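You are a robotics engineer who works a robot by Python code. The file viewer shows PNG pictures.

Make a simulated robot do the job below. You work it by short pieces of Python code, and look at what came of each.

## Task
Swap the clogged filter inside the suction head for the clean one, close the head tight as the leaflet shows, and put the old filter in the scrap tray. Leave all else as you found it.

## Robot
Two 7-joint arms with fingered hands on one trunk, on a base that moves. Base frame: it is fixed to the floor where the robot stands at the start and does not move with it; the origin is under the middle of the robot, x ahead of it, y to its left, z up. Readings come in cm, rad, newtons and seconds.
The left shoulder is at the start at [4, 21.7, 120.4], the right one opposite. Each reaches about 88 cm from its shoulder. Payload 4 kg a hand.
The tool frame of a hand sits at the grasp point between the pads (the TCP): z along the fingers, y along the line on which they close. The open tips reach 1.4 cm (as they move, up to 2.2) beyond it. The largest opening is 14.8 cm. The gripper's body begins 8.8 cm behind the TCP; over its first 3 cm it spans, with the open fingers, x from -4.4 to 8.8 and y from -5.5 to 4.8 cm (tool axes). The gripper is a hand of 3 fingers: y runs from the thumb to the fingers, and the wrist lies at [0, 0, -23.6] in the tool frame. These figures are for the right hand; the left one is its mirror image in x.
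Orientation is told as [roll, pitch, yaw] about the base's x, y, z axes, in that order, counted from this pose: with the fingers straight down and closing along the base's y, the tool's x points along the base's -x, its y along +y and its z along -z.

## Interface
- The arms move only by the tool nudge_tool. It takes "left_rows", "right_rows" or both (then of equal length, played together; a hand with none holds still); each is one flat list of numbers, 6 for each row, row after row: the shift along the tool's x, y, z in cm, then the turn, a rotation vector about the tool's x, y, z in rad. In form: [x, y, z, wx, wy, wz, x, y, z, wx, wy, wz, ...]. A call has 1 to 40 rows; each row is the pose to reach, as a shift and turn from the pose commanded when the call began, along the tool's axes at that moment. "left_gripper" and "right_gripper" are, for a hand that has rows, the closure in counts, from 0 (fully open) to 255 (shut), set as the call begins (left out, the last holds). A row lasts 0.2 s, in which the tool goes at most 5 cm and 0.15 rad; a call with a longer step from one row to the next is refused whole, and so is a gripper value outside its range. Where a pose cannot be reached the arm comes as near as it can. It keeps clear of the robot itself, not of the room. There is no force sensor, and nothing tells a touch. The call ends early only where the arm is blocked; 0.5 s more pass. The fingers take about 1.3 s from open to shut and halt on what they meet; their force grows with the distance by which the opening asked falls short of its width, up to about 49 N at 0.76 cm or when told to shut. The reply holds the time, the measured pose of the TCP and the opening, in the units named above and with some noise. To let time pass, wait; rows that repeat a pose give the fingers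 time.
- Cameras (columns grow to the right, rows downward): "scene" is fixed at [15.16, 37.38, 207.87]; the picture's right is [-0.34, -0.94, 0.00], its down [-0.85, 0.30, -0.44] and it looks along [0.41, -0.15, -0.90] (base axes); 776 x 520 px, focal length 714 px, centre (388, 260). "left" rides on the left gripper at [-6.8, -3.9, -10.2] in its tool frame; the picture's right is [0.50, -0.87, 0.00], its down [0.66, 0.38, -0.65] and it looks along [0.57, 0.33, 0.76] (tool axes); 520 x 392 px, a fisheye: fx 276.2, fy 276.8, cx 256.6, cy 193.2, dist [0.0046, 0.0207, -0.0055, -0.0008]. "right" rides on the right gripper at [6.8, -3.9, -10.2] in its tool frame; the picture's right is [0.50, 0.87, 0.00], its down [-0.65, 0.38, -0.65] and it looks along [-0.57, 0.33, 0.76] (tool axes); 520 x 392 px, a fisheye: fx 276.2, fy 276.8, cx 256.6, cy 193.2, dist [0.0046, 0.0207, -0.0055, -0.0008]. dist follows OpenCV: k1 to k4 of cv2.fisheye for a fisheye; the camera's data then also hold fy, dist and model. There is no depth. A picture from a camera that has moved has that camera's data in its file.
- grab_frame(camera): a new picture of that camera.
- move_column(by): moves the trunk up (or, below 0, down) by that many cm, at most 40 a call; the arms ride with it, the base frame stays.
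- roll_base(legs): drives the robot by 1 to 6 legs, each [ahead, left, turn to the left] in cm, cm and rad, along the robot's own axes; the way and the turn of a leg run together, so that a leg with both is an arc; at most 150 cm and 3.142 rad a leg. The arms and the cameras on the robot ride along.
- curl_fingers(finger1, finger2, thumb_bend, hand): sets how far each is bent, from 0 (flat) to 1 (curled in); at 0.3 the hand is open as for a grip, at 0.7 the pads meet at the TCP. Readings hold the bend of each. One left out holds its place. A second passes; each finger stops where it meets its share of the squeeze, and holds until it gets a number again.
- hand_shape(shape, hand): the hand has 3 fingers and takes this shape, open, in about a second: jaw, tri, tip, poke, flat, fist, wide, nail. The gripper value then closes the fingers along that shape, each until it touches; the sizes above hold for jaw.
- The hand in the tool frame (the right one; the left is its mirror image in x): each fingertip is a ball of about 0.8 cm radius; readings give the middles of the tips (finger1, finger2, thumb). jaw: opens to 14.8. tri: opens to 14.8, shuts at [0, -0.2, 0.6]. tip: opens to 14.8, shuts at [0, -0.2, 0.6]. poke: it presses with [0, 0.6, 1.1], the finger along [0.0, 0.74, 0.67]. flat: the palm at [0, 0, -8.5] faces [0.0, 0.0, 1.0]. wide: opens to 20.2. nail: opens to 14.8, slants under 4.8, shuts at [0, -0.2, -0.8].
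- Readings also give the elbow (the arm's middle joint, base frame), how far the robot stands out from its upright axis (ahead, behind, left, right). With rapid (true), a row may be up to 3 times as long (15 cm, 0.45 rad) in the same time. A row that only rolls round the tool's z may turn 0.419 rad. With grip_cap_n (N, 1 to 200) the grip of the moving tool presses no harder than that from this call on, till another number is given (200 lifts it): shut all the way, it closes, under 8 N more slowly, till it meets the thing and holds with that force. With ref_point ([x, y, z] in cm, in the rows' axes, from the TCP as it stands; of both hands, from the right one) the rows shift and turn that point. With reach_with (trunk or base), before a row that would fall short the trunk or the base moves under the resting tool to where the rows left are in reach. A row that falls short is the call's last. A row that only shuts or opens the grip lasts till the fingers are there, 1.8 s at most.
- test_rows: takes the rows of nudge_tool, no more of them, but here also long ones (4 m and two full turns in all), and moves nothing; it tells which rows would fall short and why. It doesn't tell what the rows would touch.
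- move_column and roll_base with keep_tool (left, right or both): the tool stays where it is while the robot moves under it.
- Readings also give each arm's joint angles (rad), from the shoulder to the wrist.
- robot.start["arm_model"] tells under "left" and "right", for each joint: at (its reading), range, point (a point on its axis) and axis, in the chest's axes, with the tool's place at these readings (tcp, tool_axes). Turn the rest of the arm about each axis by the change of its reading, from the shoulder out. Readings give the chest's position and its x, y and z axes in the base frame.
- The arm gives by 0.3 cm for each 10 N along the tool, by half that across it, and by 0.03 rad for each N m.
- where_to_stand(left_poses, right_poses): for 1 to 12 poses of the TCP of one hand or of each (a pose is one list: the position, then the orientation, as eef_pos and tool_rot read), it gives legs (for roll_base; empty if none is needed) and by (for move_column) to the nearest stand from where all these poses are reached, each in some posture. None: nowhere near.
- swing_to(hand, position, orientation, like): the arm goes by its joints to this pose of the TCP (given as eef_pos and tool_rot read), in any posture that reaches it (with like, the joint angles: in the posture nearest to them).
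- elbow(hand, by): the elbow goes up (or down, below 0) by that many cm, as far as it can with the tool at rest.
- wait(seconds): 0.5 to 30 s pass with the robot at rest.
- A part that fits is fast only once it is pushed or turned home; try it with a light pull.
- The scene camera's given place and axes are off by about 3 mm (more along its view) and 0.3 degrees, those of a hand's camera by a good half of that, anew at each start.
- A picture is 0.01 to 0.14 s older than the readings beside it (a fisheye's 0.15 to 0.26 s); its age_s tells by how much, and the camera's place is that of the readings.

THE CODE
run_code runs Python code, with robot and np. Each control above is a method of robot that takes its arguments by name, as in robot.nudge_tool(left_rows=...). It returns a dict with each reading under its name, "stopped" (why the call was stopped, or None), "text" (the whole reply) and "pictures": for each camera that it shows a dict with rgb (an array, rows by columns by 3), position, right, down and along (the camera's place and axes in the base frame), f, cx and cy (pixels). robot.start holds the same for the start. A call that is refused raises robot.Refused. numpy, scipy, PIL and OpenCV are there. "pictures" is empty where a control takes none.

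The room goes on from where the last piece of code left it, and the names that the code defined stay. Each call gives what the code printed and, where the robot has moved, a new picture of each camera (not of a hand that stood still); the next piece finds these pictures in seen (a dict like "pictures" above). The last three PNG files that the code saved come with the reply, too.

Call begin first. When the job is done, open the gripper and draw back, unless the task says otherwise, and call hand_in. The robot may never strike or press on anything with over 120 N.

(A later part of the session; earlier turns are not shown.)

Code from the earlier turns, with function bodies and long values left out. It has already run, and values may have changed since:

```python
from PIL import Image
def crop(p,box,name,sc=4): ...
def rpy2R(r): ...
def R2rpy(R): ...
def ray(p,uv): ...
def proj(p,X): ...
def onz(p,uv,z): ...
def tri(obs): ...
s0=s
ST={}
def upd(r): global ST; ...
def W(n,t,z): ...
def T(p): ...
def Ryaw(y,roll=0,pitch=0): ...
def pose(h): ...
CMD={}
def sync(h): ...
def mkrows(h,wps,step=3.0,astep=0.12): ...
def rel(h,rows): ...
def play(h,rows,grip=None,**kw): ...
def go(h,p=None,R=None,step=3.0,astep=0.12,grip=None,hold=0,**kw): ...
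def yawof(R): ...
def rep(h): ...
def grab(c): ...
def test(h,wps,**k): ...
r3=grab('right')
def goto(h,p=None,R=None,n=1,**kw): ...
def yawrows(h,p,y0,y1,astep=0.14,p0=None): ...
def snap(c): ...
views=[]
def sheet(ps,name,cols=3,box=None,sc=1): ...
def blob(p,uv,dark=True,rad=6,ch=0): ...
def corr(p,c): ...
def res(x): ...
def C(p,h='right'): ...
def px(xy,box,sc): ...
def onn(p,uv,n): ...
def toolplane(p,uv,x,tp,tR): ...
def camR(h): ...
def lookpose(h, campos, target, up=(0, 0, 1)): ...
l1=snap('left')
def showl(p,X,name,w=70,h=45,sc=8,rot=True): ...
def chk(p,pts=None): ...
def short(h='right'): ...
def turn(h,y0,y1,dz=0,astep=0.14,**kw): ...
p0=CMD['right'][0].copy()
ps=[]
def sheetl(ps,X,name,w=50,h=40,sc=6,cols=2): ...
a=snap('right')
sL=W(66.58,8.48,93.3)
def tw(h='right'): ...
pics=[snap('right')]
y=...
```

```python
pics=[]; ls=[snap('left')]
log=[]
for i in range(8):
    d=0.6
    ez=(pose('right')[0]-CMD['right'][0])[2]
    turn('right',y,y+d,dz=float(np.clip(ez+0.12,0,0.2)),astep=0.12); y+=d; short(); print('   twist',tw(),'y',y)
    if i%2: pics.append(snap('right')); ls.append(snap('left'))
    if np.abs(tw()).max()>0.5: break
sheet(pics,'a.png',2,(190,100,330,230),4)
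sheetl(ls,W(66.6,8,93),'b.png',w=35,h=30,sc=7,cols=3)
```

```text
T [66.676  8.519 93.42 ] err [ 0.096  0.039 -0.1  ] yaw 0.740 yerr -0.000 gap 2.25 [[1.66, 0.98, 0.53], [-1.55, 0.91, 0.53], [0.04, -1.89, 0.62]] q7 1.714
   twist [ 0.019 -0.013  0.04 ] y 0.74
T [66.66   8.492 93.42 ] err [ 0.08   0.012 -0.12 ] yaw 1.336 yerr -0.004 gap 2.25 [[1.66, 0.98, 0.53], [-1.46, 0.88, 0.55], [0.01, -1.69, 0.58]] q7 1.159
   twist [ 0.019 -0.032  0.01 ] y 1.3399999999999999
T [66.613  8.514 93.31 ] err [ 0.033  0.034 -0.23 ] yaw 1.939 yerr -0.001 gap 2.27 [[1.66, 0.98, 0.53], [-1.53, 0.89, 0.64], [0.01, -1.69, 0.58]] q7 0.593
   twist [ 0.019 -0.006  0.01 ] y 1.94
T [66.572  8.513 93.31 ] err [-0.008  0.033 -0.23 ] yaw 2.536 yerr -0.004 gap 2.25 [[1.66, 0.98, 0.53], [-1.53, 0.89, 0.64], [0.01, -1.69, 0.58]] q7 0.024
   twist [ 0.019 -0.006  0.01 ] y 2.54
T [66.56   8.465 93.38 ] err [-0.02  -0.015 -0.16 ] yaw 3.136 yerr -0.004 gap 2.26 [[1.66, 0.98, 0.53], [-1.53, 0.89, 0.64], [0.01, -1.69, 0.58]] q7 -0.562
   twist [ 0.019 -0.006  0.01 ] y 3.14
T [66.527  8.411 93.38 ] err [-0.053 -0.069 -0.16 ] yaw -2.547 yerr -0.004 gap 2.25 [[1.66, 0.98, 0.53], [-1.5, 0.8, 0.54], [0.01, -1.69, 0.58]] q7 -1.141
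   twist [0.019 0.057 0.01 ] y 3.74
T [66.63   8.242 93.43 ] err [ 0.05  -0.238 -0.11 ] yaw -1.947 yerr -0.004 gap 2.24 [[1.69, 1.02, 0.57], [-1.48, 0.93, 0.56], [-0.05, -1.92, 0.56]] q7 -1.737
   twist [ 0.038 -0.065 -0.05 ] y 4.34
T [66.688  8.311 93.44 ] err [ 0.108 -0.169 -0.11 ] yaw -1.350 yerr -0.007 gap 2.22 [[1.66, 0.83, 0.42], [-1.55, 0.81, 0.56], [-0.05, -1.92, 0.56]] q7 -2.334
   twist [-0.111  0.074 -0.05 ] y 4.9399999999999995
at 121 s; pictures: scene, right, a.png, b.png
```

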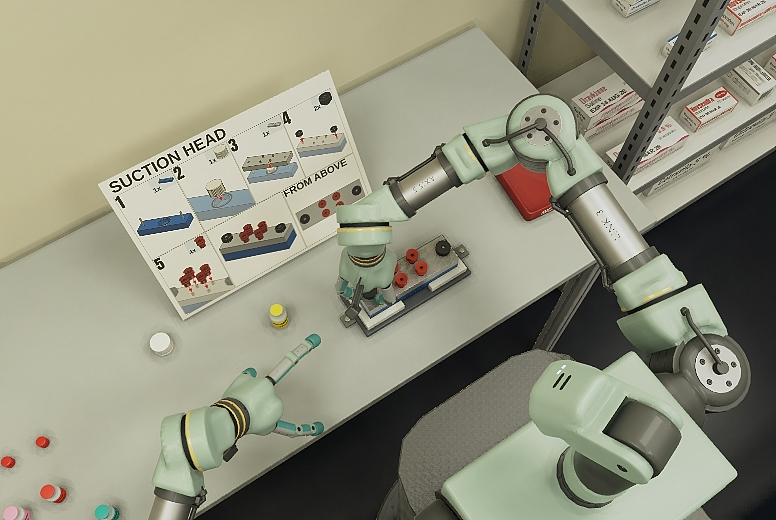

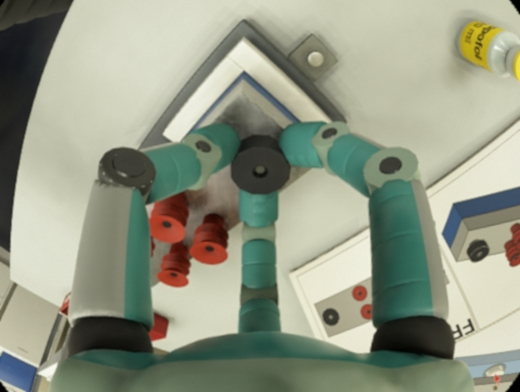

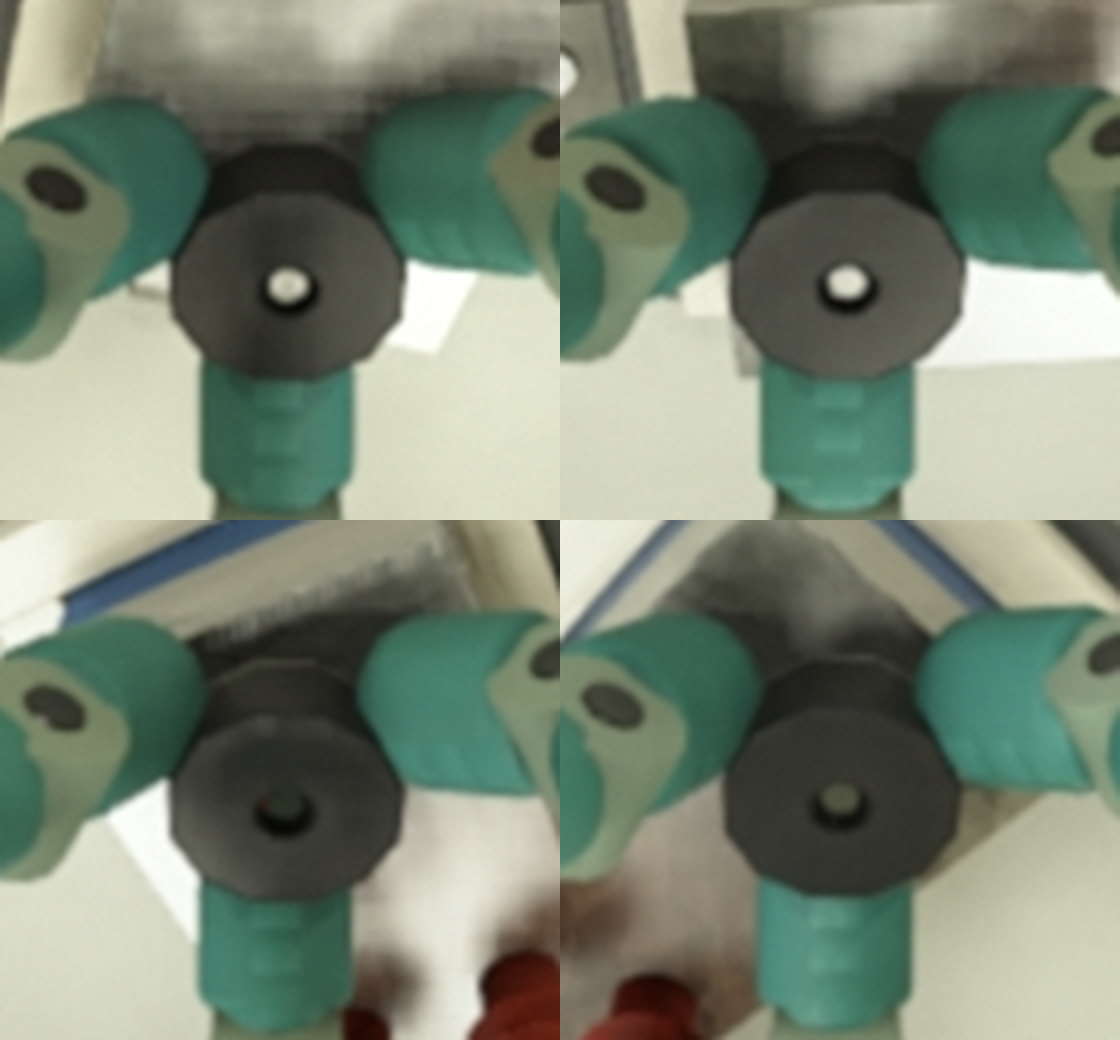

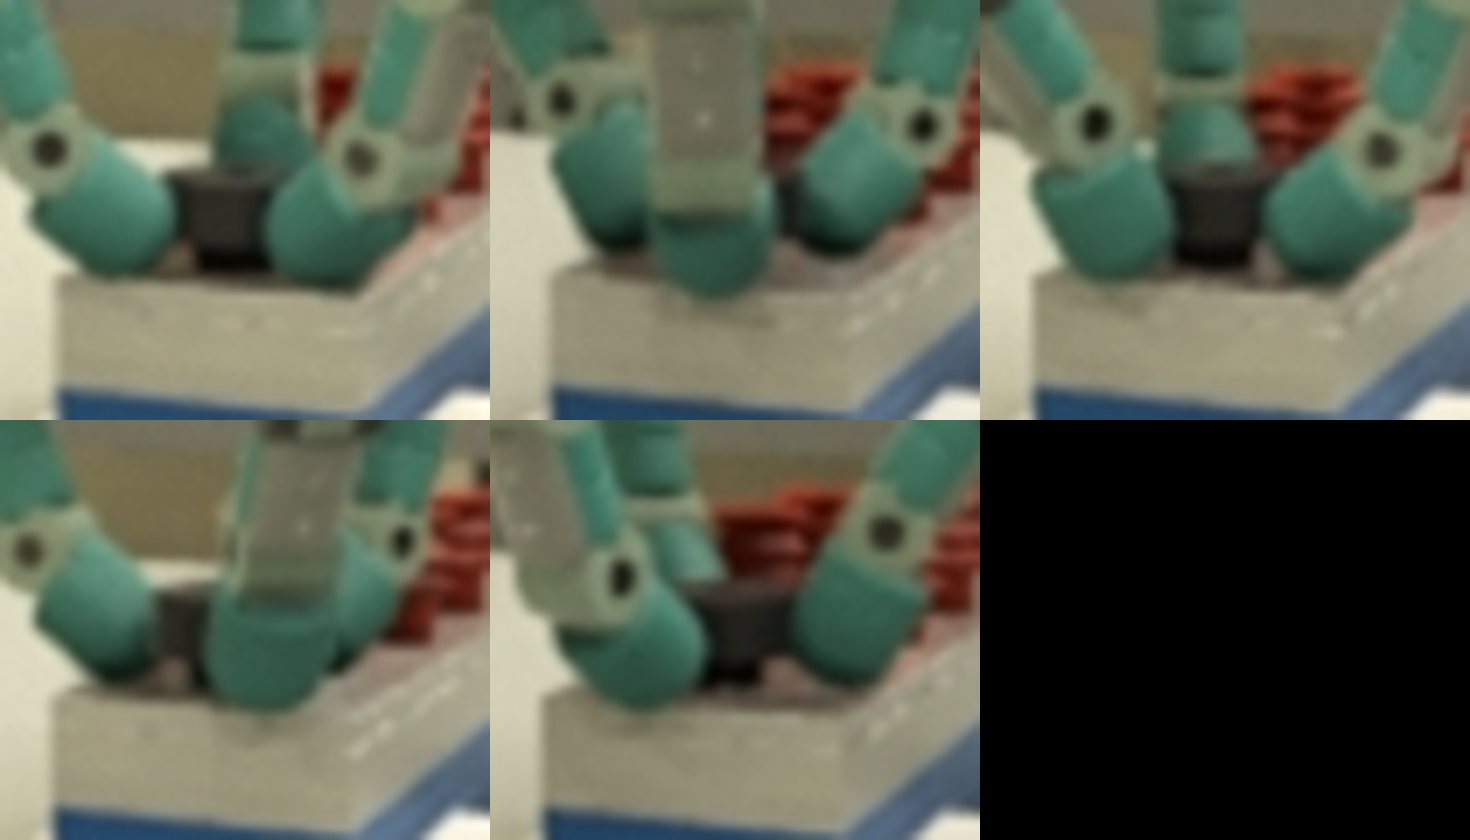

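```python
tot={'L':5.2,'R':0}
a=snap('right'); la=snap('left')
go('right',CMD['right'][0]+[0,0,0.3],step=0.15); short()
b=snap('right'); lb=snap('left')
go('right',CMD['right'][0]+[0,0,-0.3],step=0.15); short()
c=snap('right'); lc=snap('left')
sheet([a,b,c],'a.png',3,(190,60,330,230),4)
sheetl([la,lb,lc],W(66.6,8,92),'b.png',w=35,h=35,sc=7,cols=3)
```

```text
T [66.705  8.296 93.49 ] err [ 0.125 -0.184 -0.36 ] yaw -1.348 yerr -0.005 gap 2.21 [[1.66, 0.83, 0.42], [-1.36, 0.83, 0.51], [-0.05, -1.92, 0.56]] q7 -2.335
T [66.562  8.3   93.39 ] err [-0.018 -0.18  -0.16 ] yaw -1.348 yerr -0.005 gap 2.23 [[1.67, 1.02, 0.52], [-1.53, 0.83, 0.47], [-0.05, -1.92, 0.56]] q7 -2.332
at 125 s; pictures: scene, a.png, b.png
```

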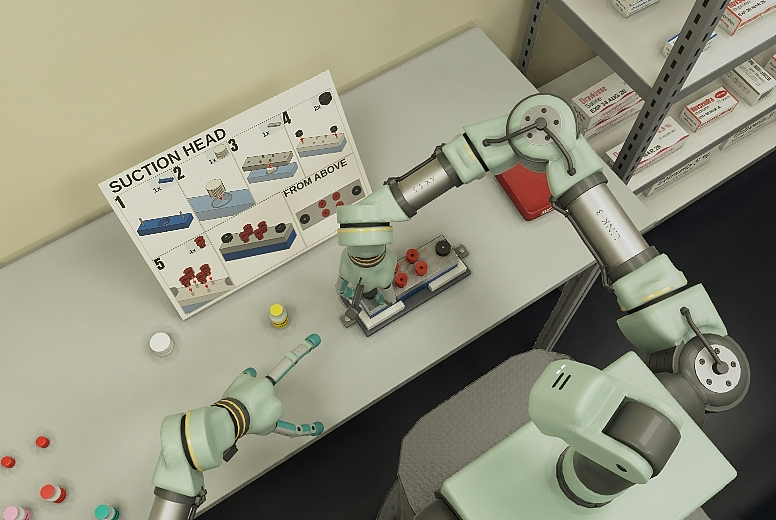

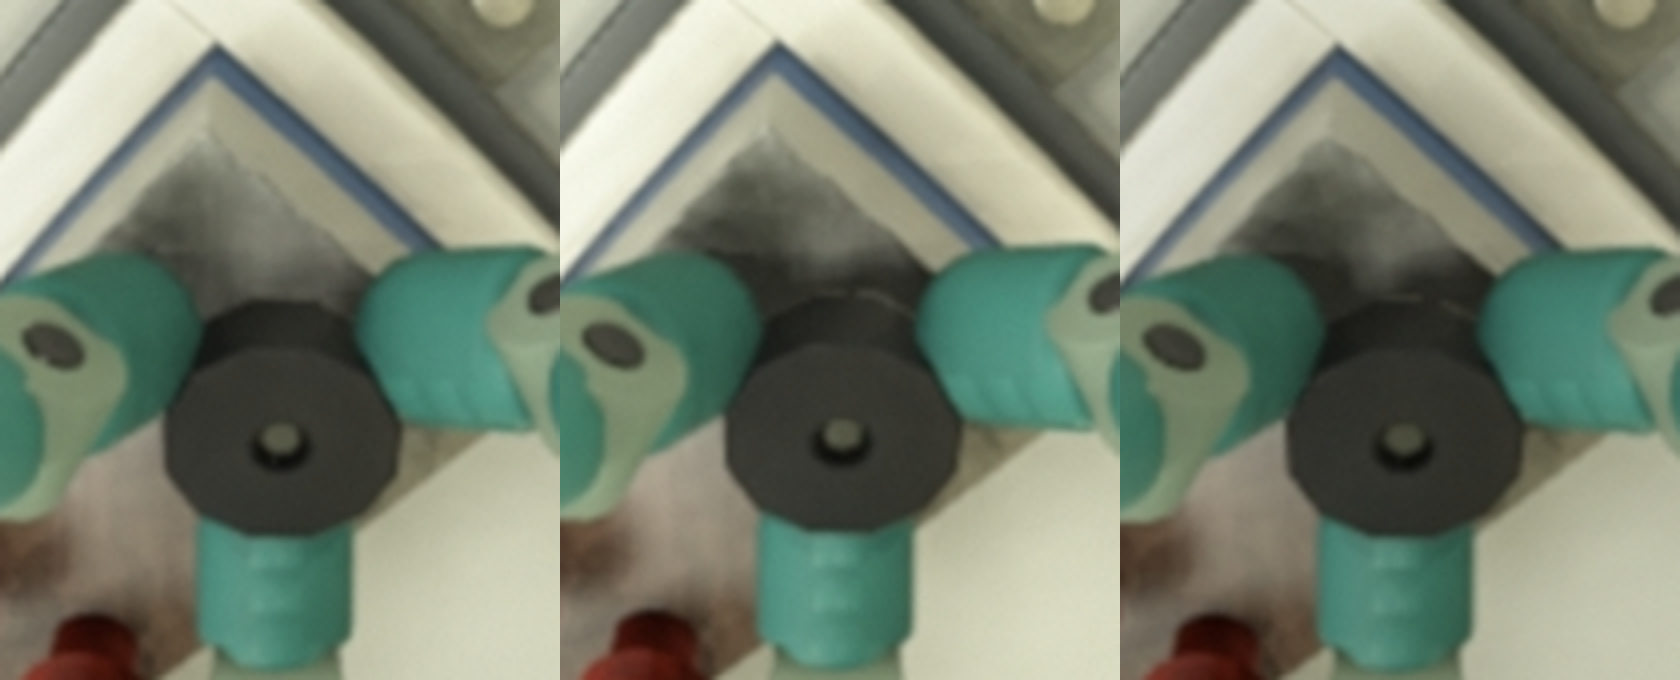

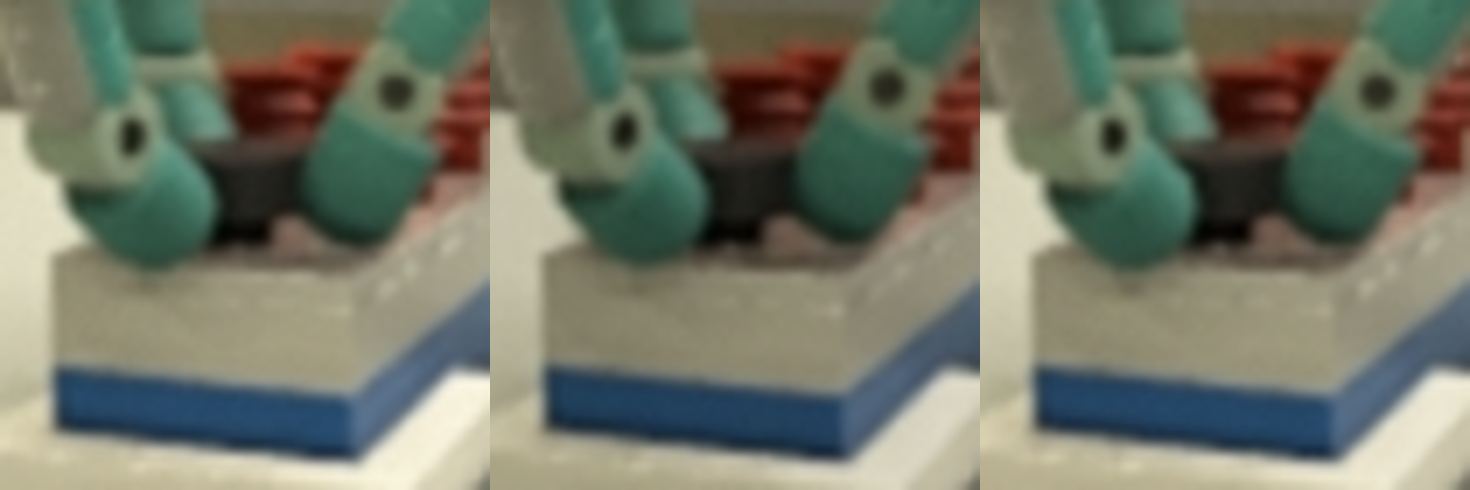

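```python
Y0=-0.30; STK=5.236
def rewind(h,S,z,yfrom,yto,g=192):
    go(h,grip=g,hold=1); 
    go(h,CMD[h][0]+[0,0,1.5],step=1.5); sync(h)
    turn(h,yfrom,yto,astep=0.35); sync(h)
    goto(h,[S[0],S[1],z+1.0],Ryaw(yto),n=0); sync(h)
    goto(h,[S[0],S[1],z],Ryaw(yto),step=0.6)
def stroke(h,y0,y1,dz,key,nseg=4):
    y=y0
    for i in range(nseg):
        d=(y1-y0)/nseg
        turn(h,y,y+d,dz=dz/nseg,astep=0.14); y+=d; tot[key]+=d
        t=tw(h); e=T(pose(h)[0]-CMD[h][0])
        if np.abs(t).max()>0.45 or np.abs(e).max()>0.5:
            print('ABORT at',y,t,e); return y,False
    return y,True
def pull(h,d=0.3):
    z0=pose(h)[0][2]
    go(h,CMD[h][0]+[0,0,d],step=0.15,hold=1); z1=pose(h)[0][2]
    print('pull',z0,z1,z1-z0); return z1-z0
pics=[]
zg=93.6
for k in range(1):
    rewind('right',sL,zg,y,Y0); short()
    pics.append(snap('right'))
    go('right',grip=255,hold=1,grip_cap_n=15); short()
    y,ok=stroke('right',Y0,Y0+STK,0.1,'L'); short()
    pics.append(snap('right'))
    dz=pull('right'); pics.append(snap('right'))
sheet(pics,'a.png',3,(190,60,330,230),4)
showl(snap('left'),W(66.6,8,93),'b.png',w=50,h=35,sc=10)
```

```text
T [66.476  8.454 93.64 ] err [-0.104 -0.026  0.04 ] yaw -0.296 yerr 0.004 gap 3.74 [[2.26, 1.32, 0.49], [-2.29, 1.31, 0.64], [-0.06, -2.62, 0.62]] q7 2.69
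T [66.362  8.666 93.48 ] err [-0.218  0.186 -0.12 ] yaw -0.296 yerr 0.004 gap 2.45 [[1.4, 0.78, 0.57], [-1.86, 1.04, 0.44], [0.06, -2.01, 0.49]] q7 2.691
T [66.493  8.655 93.62 ] err [-0.087  0.175 -0.08 ] yaw -1.337 yerr 0.010 gap 2.37 [[1.39, 0.78, 0.63], [-1.73, 1.03, 0.49], [0.08, -1.92, 0.47]] q7 -2.316
pull 93.62 93.66 0.03999999999999204
at 150 s; pictures: scene, right, a.png, b.png
```

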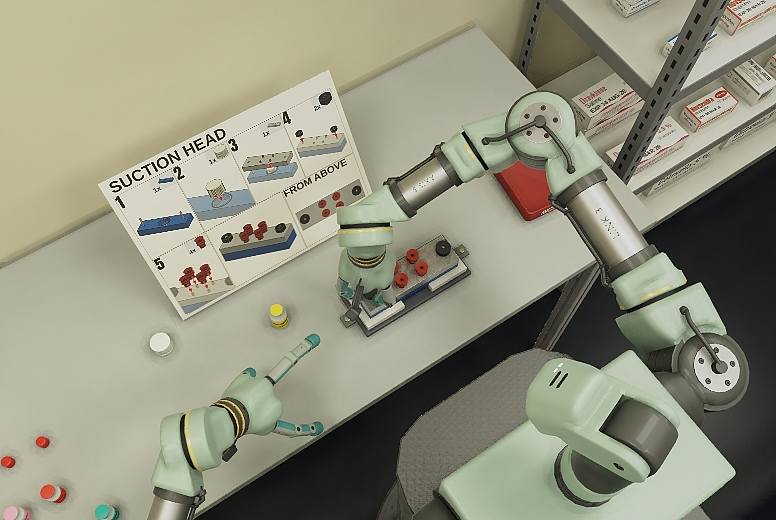

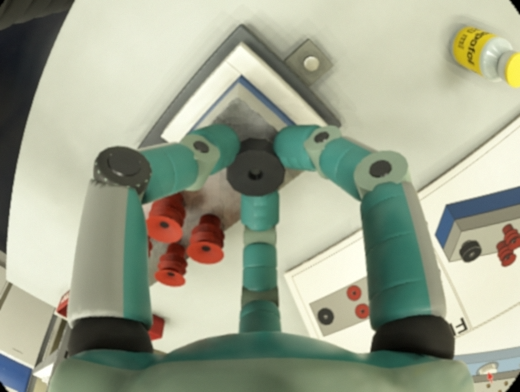

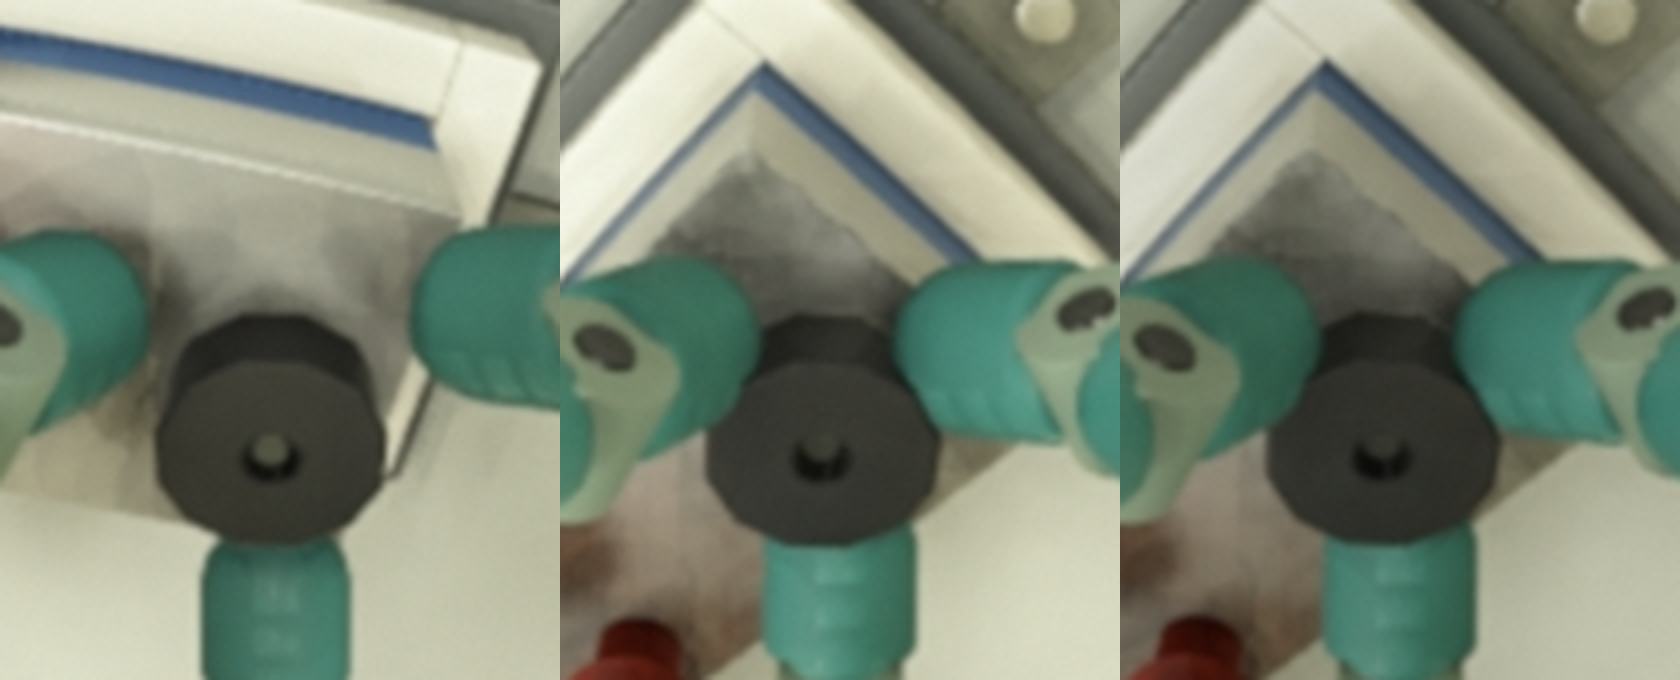

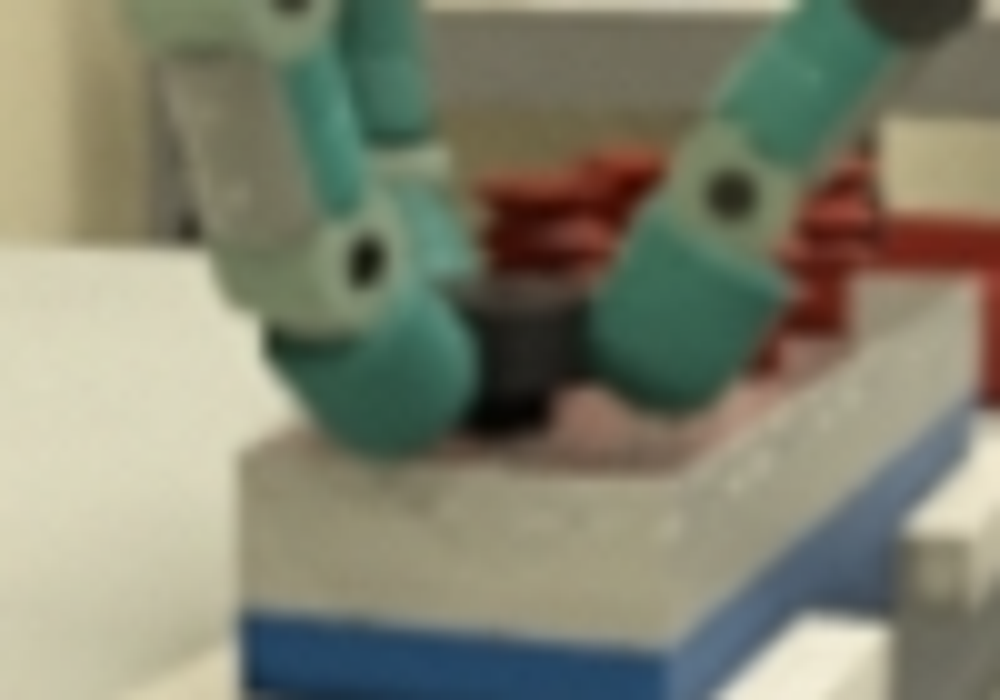

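```python
def fcenter(h):
    f=np.array(ST[h+'_fingertips'])[:,:2]
    A=2*(f[0]-f[1:]); b=(f[0]**2).sum()-(f[1:]**2).sum(1)
    c=np.linalg.solve(A,b); return np.array([c[0],c[1],0])
def turnc(h,S,c,y0,y1,z0,z1,astep=0.14,**kw):
    n=int(np.ceil(abs(y1-y0)/astep)); rows=[]
    for i in range(1,n+1):
        y=y0+(y1-y0)*i/n; R=Ryaw(y); p=np.array([S[0],S[1],z0+(z1-z0)*i/n])-R@c; rows.append((p,R))
    return play(h,rows,**kw)
def stroke(h,S,y0,y1,dz,key,nseg=4,astep=0.14):
    y=y0; z=CMD[h][0][2]
    for i in range(nseg):
        d=(y1-y0)/nseg; c=fcenter(h)
        turnc(h,S,c,y,y+d,z,z+dz/nseg,astep); y+=d; z+=dz/nseg; tot[key]+=d
        t=tw(h); e=T(pose(h)[0]-CMD[h][0])
        if np.abs(t).max()>0.45 or np.abs(e).max()>0.5:
            print('ABORT at',y,t,e); return y,False
    return y,True
go('right',CMD['right'][0]+[0,0,-0.3],step=0.15)
pics=[]
for k in range(3):
    zg=93.5+0.12*tot['L']/STK
    rewind('right',sL,zg,y,Y0)
    go('right',grip=255,hold=1,grip_cap_n=15); short()
    y,ok=stroke('right',sL,Y0,Y0+STK,0.1,'L'); short()
    if not ok: break
    dz=pull('right'); pics.append(snap('right')); print(tot)
    if dz>0.2: break
    go('right',CMD['right'][0]+[0,0,-0.3],step=0.15)
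sheet(pics,'a.png',3,(190,60,330,230),4)
showl(snap('left'),W(66.6,8,93),'b.png',w=50,h=35,sc=10)
```

```text
T [66.537  8.326 93.59 ] err [-0.043 -0.154 -0.149] yaw -0.298 yerr 0.002 gap 2.23 [[1.64, 0.84, 0.43], [-1.68, 0.97, 0.65], [0.03, -1.75, 0.51]] q7 2.728
T [66.341  8.363 93.84 ] err [-0.151 -0.129  0.001] yaw -1.342 yerr 0.005 gap 2.24 [[1.64, 0.84, 0.43], [-1.62, 1.0, 0.55], [0.03, -1.75, 0.51]] q7 -2.307
pull 93.84 93.99 0.14999999999999147
{'L': 15.671999999999997, 'R': 0}
T [66.386  8.424 93.84 ] err [-0.194 -0.056 -0.019] yaw -0.303 yerr -0.003 gap 2.37 [[1.51, 0.88, 0.53], [-1.78, 0.98, 0.45], [0.01, -1.89, 0.59]] q7 2.772
T [66.351  8.494 93.92 ] err [-0.112 -0.074 -0.039] yaw -1.350 yerr -0.003 gap 2.34 [[1.56, 0.98, 0.61], [-1.67, 1.23, 0.5], [-0.03, -1.66, 0.5]] q7 -2.311
pull 93.92 94.09 0.1700000000000017
{'L': 20.908, 'R': 0}
T [66.422  8.487 93.74 ] err [-0.158  0.007 -0.239] yaw -0.306 yerr -0.006 gap 2.43 [[1.57, 0.89, 0.5], [-1.71, 1.09, 0.54], [-0.03, -1.77, 0.45]] q7 2.803
T [66.534  8.697 94.11 ] err [-0.086  0.096  0.031] yaw -1.351 yerr -0.004 gap 2.43 [[1.52, 0.87, 0.58], [-1.67, 0.98, 0.51], [0.02, -1.94, 0.51]] q7 -2.313
pull 94.11 94.07 -0.04000000000000625
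{'L': 26.144000000000005, 'R': 0}
at 223 s; pictures: scene, a.png, b.png
```

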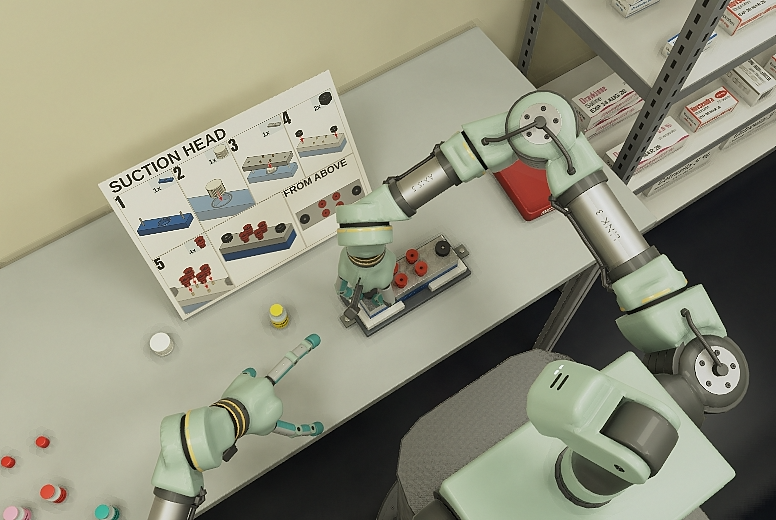

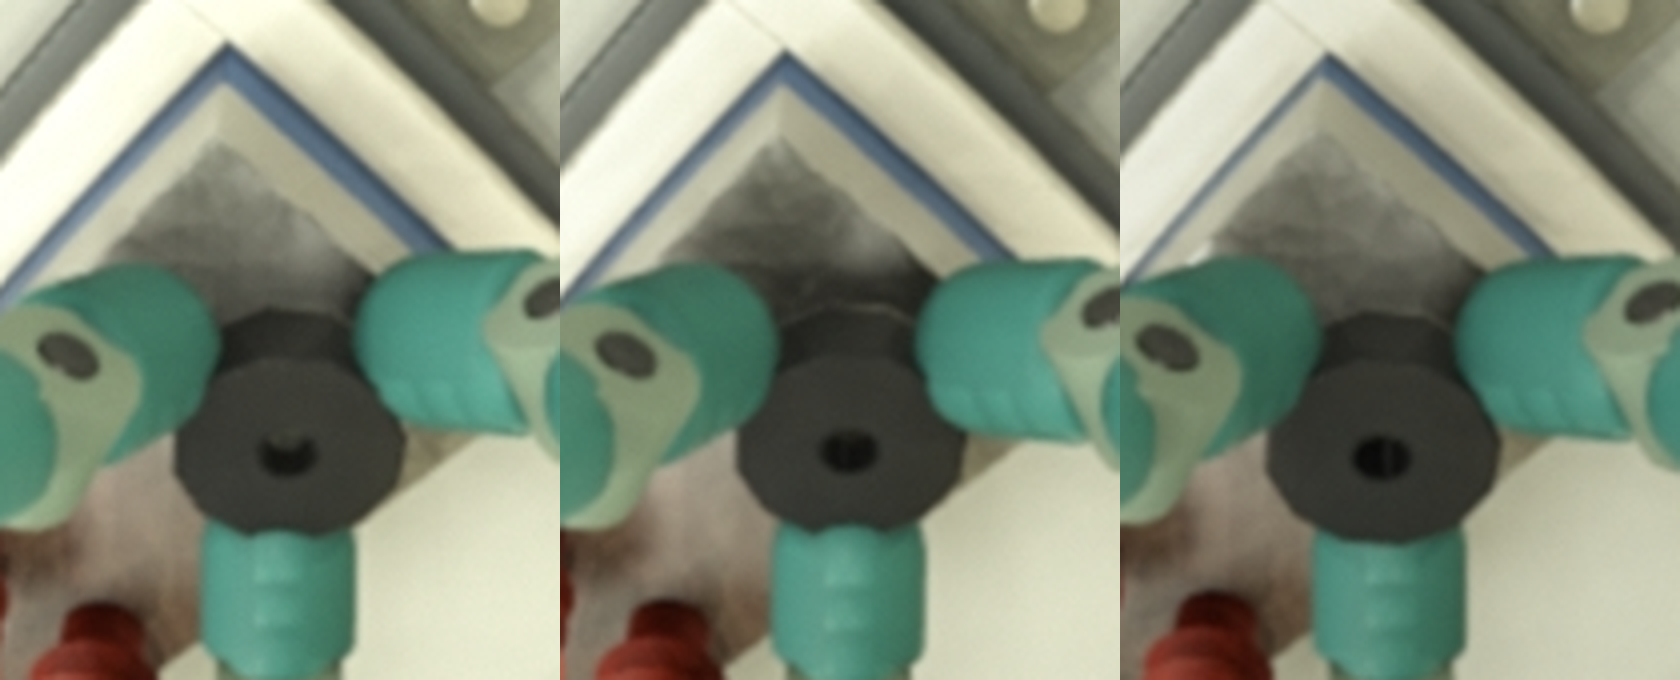

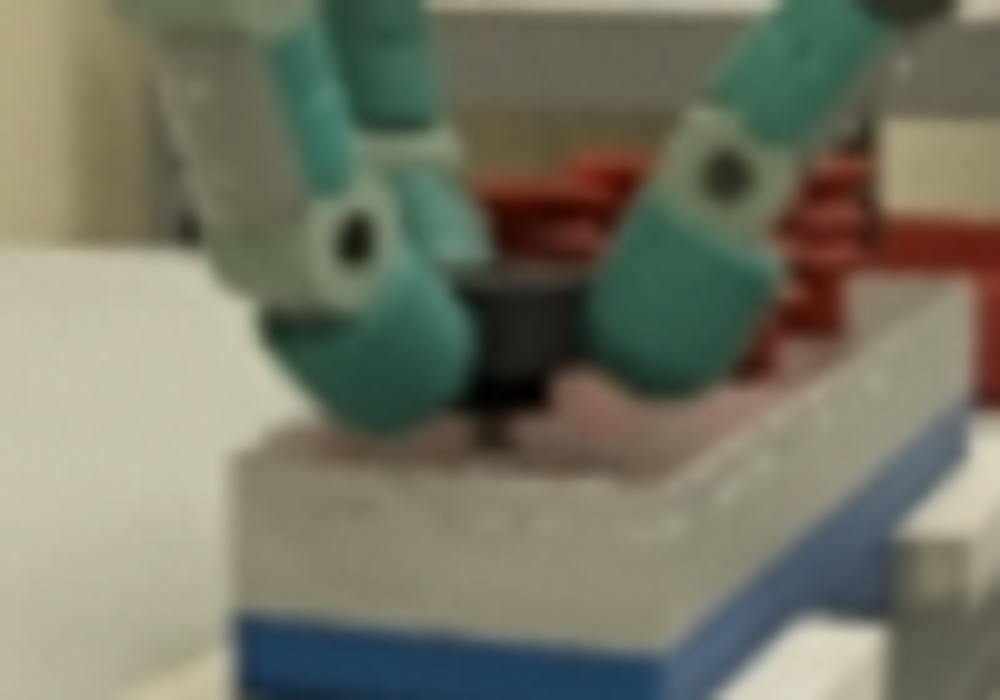

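```python
import time; t0=time.time()
pics=[];ls=[]
for k in range(3):
    zg=93.45+0.11*tot['L']/STK
    rewind('right',sL,zg,y,Y0)
    go('right',grip=255,hold=1,grip_cap_n=15); short()
    y,ok=stroke('right',sL,Y0,Y0+STK,0.11,'L',nseg=3); short()
    if not ok: break
    dz=pull('right',0.35); pics.append(snap('right')); ls.append(snap('left')); print(tot)
    if dz>0.22: break
    go('right',CMD['right'][0]+[0,0,-0.35],step=0.2)
sheet(pics,'a.png',3,(190,60,330,230),4)
sheetl(ls,W(66.6,8,93),'b.png',w=35,h=35,sc=7,cols=3)
print(time.time()-t0)
```

```text
T [66.541  8.428 93.9  ] err [-0.039 -0.052 -0.099] yaw -0.297 yerr 0.003 gap 2.4 [[1.69, 0.85, 0.42], [-1.64, 0.87, 0.53], [-0.06, -1.82, 0.47]] q7 2.826
T [66.55   8.508 93.99 ] err [-0.033  0.038 -0.119] yaw -1.344 yerr 0.003 gap 2.3 [[1.52, 0.99, 0.58], [-1.56, 0.92, 0.52], [-0.06, -1.82, 0.47]] q7 -2.321
pull 93.99 94.44 0.45000000000000284
{'L': 31.38000000000001, 'R': 0}
38.282073736190796
at 245 s; pictures: scene, right, a.png, b.png
```

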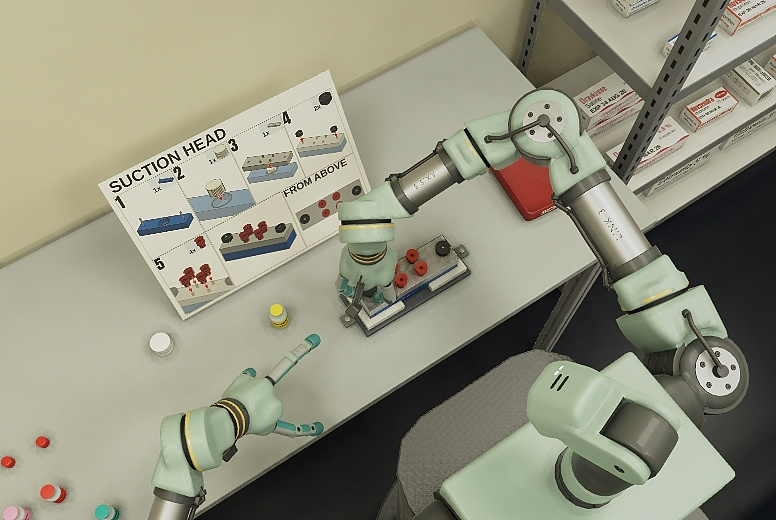

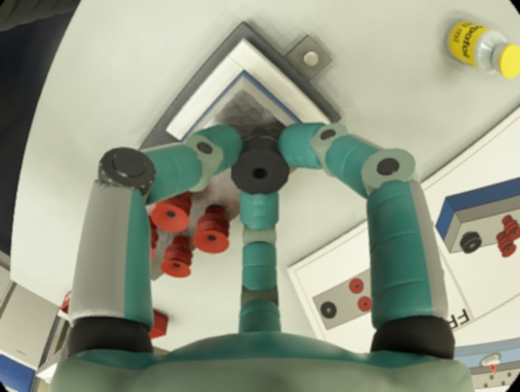

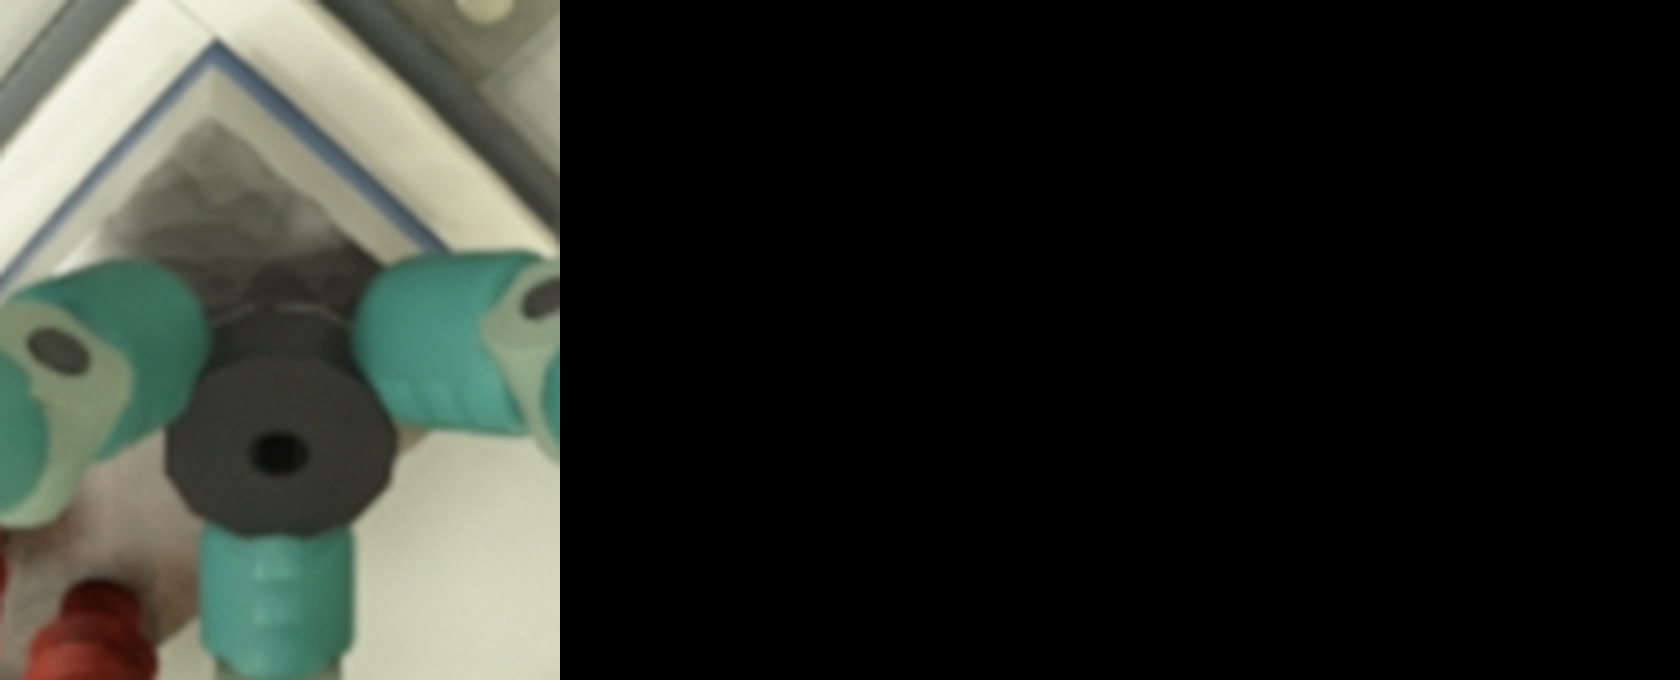

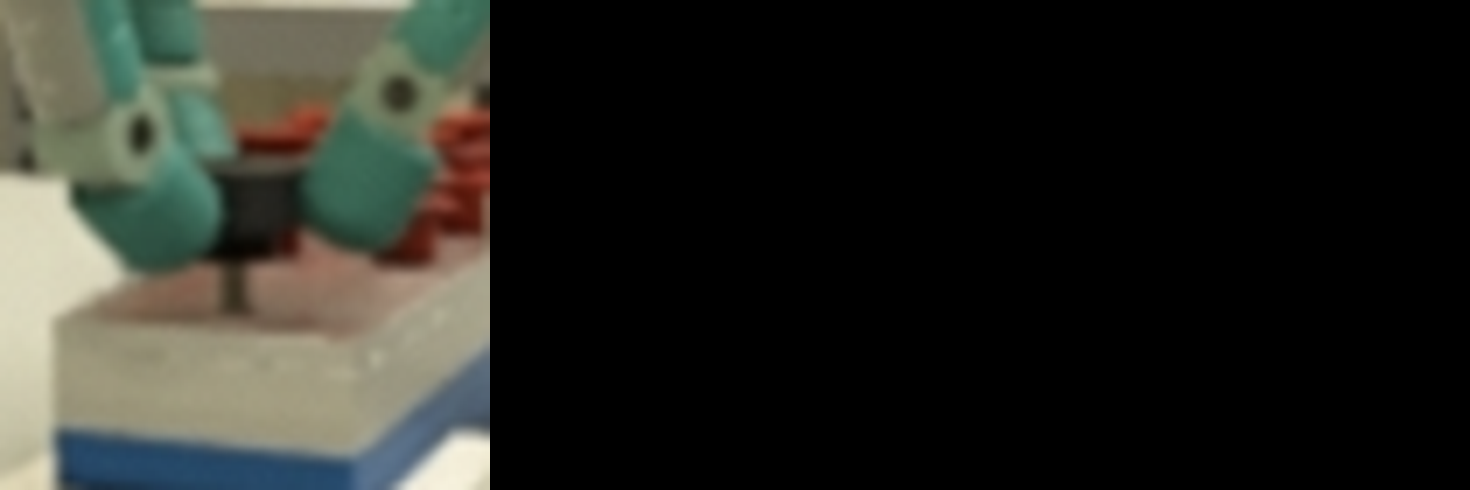

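```python
go('right',CMD['right'][0]+[0,0,1.2],step=0.3); short(); la=snap('left')
go('right',CMD['right'][0]+[0,0,1.6],step=0.5); short(); lb=snap('left'); a=snap('right')
sheetl([la,lb],W(66.6,8,93),'b.png',w=35,h=35,sc=7,cols=2)
crop(a,(180,60,340,230),'a.png',5)
chk(a)
# shelf posts: planes from scene picture, rays from left picture l1
def line_from(pA,a1,a2,pB,b):
    o,d1=ray(pA,a1); _,d2=ray(pA,a2); nrm=np.cross(d1,d2); o2,d=ray(pB,b)
    return o2+d*((o-o2)@nrm)/(d@nrm)
print('post front',T(line_from(s0,(622,178),(712,0),l1,(204,215))))
print('post back',T(line_from(s0,(523,70),(538,5),l1,(296,215))))
print('leaflet corner br',tri([(s0,(379,211)),(C(views[1]),(272,213))]), T(tri([(C(views[2]),(174,214.5)),(C(views[1]),(272,213))])[0]))
print('leaflet tl',T(tri([(s0,(98.5,183.5)),(C(r3),(302,302))])[0]))
```

```text
T [66.606  8.484 95.62 ] err [ 0.023  0.014 -0.039] yaw -1.344 yerr 0.003 gap 2.23 [[1.62, 1.01, 0.5], [-1.78, 1.03, 0.64], [0.03, -1.81, 0.56]] q7 -2.335
T [66.588  8.365 97.22 ] err [ 0.005 -0.105 -0.039] yaw -1.344 yerr 0.003 gap 2.22 [[1.62, 1.01, 0.5], [-1.78, 1.03, 0.64], [0.03, -1.81, 0.56]] q7 -2.361
c1 px [148.708 215.781] dT [-0.154 -0.17   0.   ] 30
c2 px [182.259 187.652] dT [ 0.29  -0.341  0.   ] 17
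c3 px [181.16  234.424] dT [-0.13  -0.145  0.   ] 47
c4 px [214.097 205.164] dT [-0.113 -0.117  0.   ] 58
code8:14: RuntimeWarning: invalid value encountered in scalar divide
  return np.array([u+(m*xx).sum()/m.sum(),v+(m*yy).sum()/m.sum()]),w.max()
sL px [262.565 134.355] dT [0.252 0.014 0.   ] 23
post front [ 69.599 -61.86   96.777]
post back [104.036 -58.459  96.735]
leaflet corner br (array([81.893, 15.418, 85.725]), [array([ 0.1, -0.3]), array([ 0.4, -0.4])]) [83.217 -4.126 85.817]
leaflet tl [ 98.215  38.171 112.559]
at 249 s; pictures: scene, right, b.png, a.png
```

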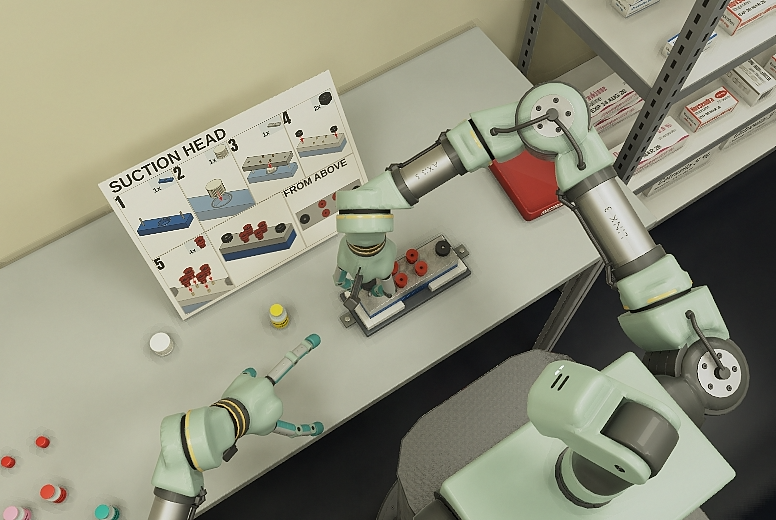

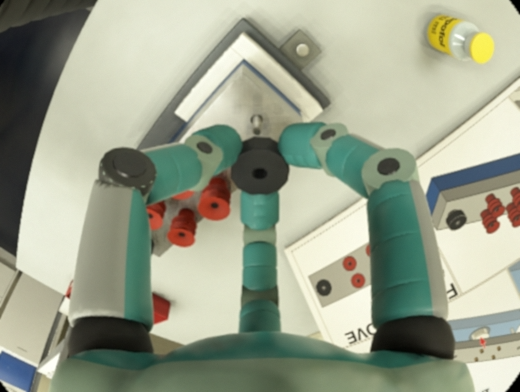

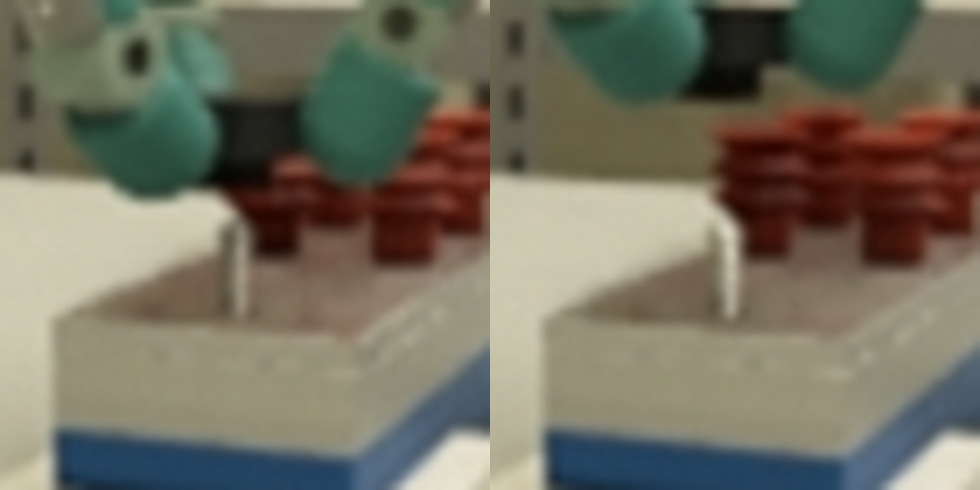

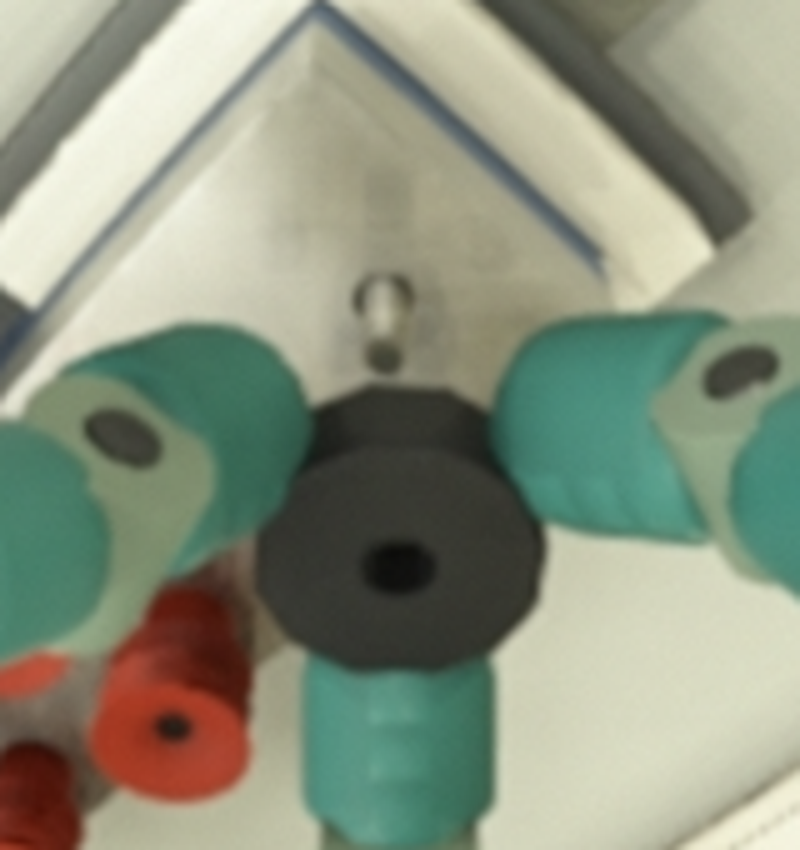

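```python
go('right',CMD['right'][0]+[0,0,1.5]); sync('right')
play('right',yawrows('right',W(72,0,98.5),y,2.4)); play('right',yawrows('right',W(76.5,-9,98.5),2.4,Y0)); y=Y0; sync('right')
goto('right',W(76.5,-9,89),Ryaw(Y0),step=2); short()
def descend(h,zmin,step=0.2,thr=0.2,verbose=True):
    e0=(pose(h)[0]-CMD[h][0])[2]
    while CMD[h][0][2]-step>=zmin-1e-6:
        go(h,CMD[h][0]-[0,0,step],step=1)
        e=T(pose(h)[0]-CMD[h][0])
        if verbose: print('  cmd %.2f z %.2f'%(CMD[h][0][2],pose(h)[0][2]),e)
        if e[2]-e0>thr: return True
    return False
go('right',W(76.5,-9,88.1),step=0.5)
print(descend('right',86.9)); short()
crop(snap('right'),(180,60,340,230),'a.png',5)
```

```text
T [76.583 -8.896 88.99 ] err [ 0.083  0.104 -0.01 ] yaw -0.298 yerr 0.002 gap 2.22 [[1.55, 1.0, 0.53], [-1.62, 1.05, 0.65], [0.03, -1.81, 0.56]] q7 2.388
  cmd 87.90 z 87.82 [-0.037  0.03  -0.08 ]
  cmd 87.70 z 87.64 [ 0.03   0.096 -0.06 ]
  cmd 87.50 z 87.56 [0.036 0.249 0.06 ]
  cmd 87.30 z 87.52 [0.067 0.293 0.22 ]
True
T [76.567 -8.707 87.52 ] err [0.067 0.293 0.22 ] yaw -0.297 yerr 0.003 gap 2.32 [[1.59, 0.9, 0.51], [-1.64, 1.06, 0.49], [0.01, -1.8, 0.52]] q7 2.395
at 265 s; pictures: scene, right, a.png
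```

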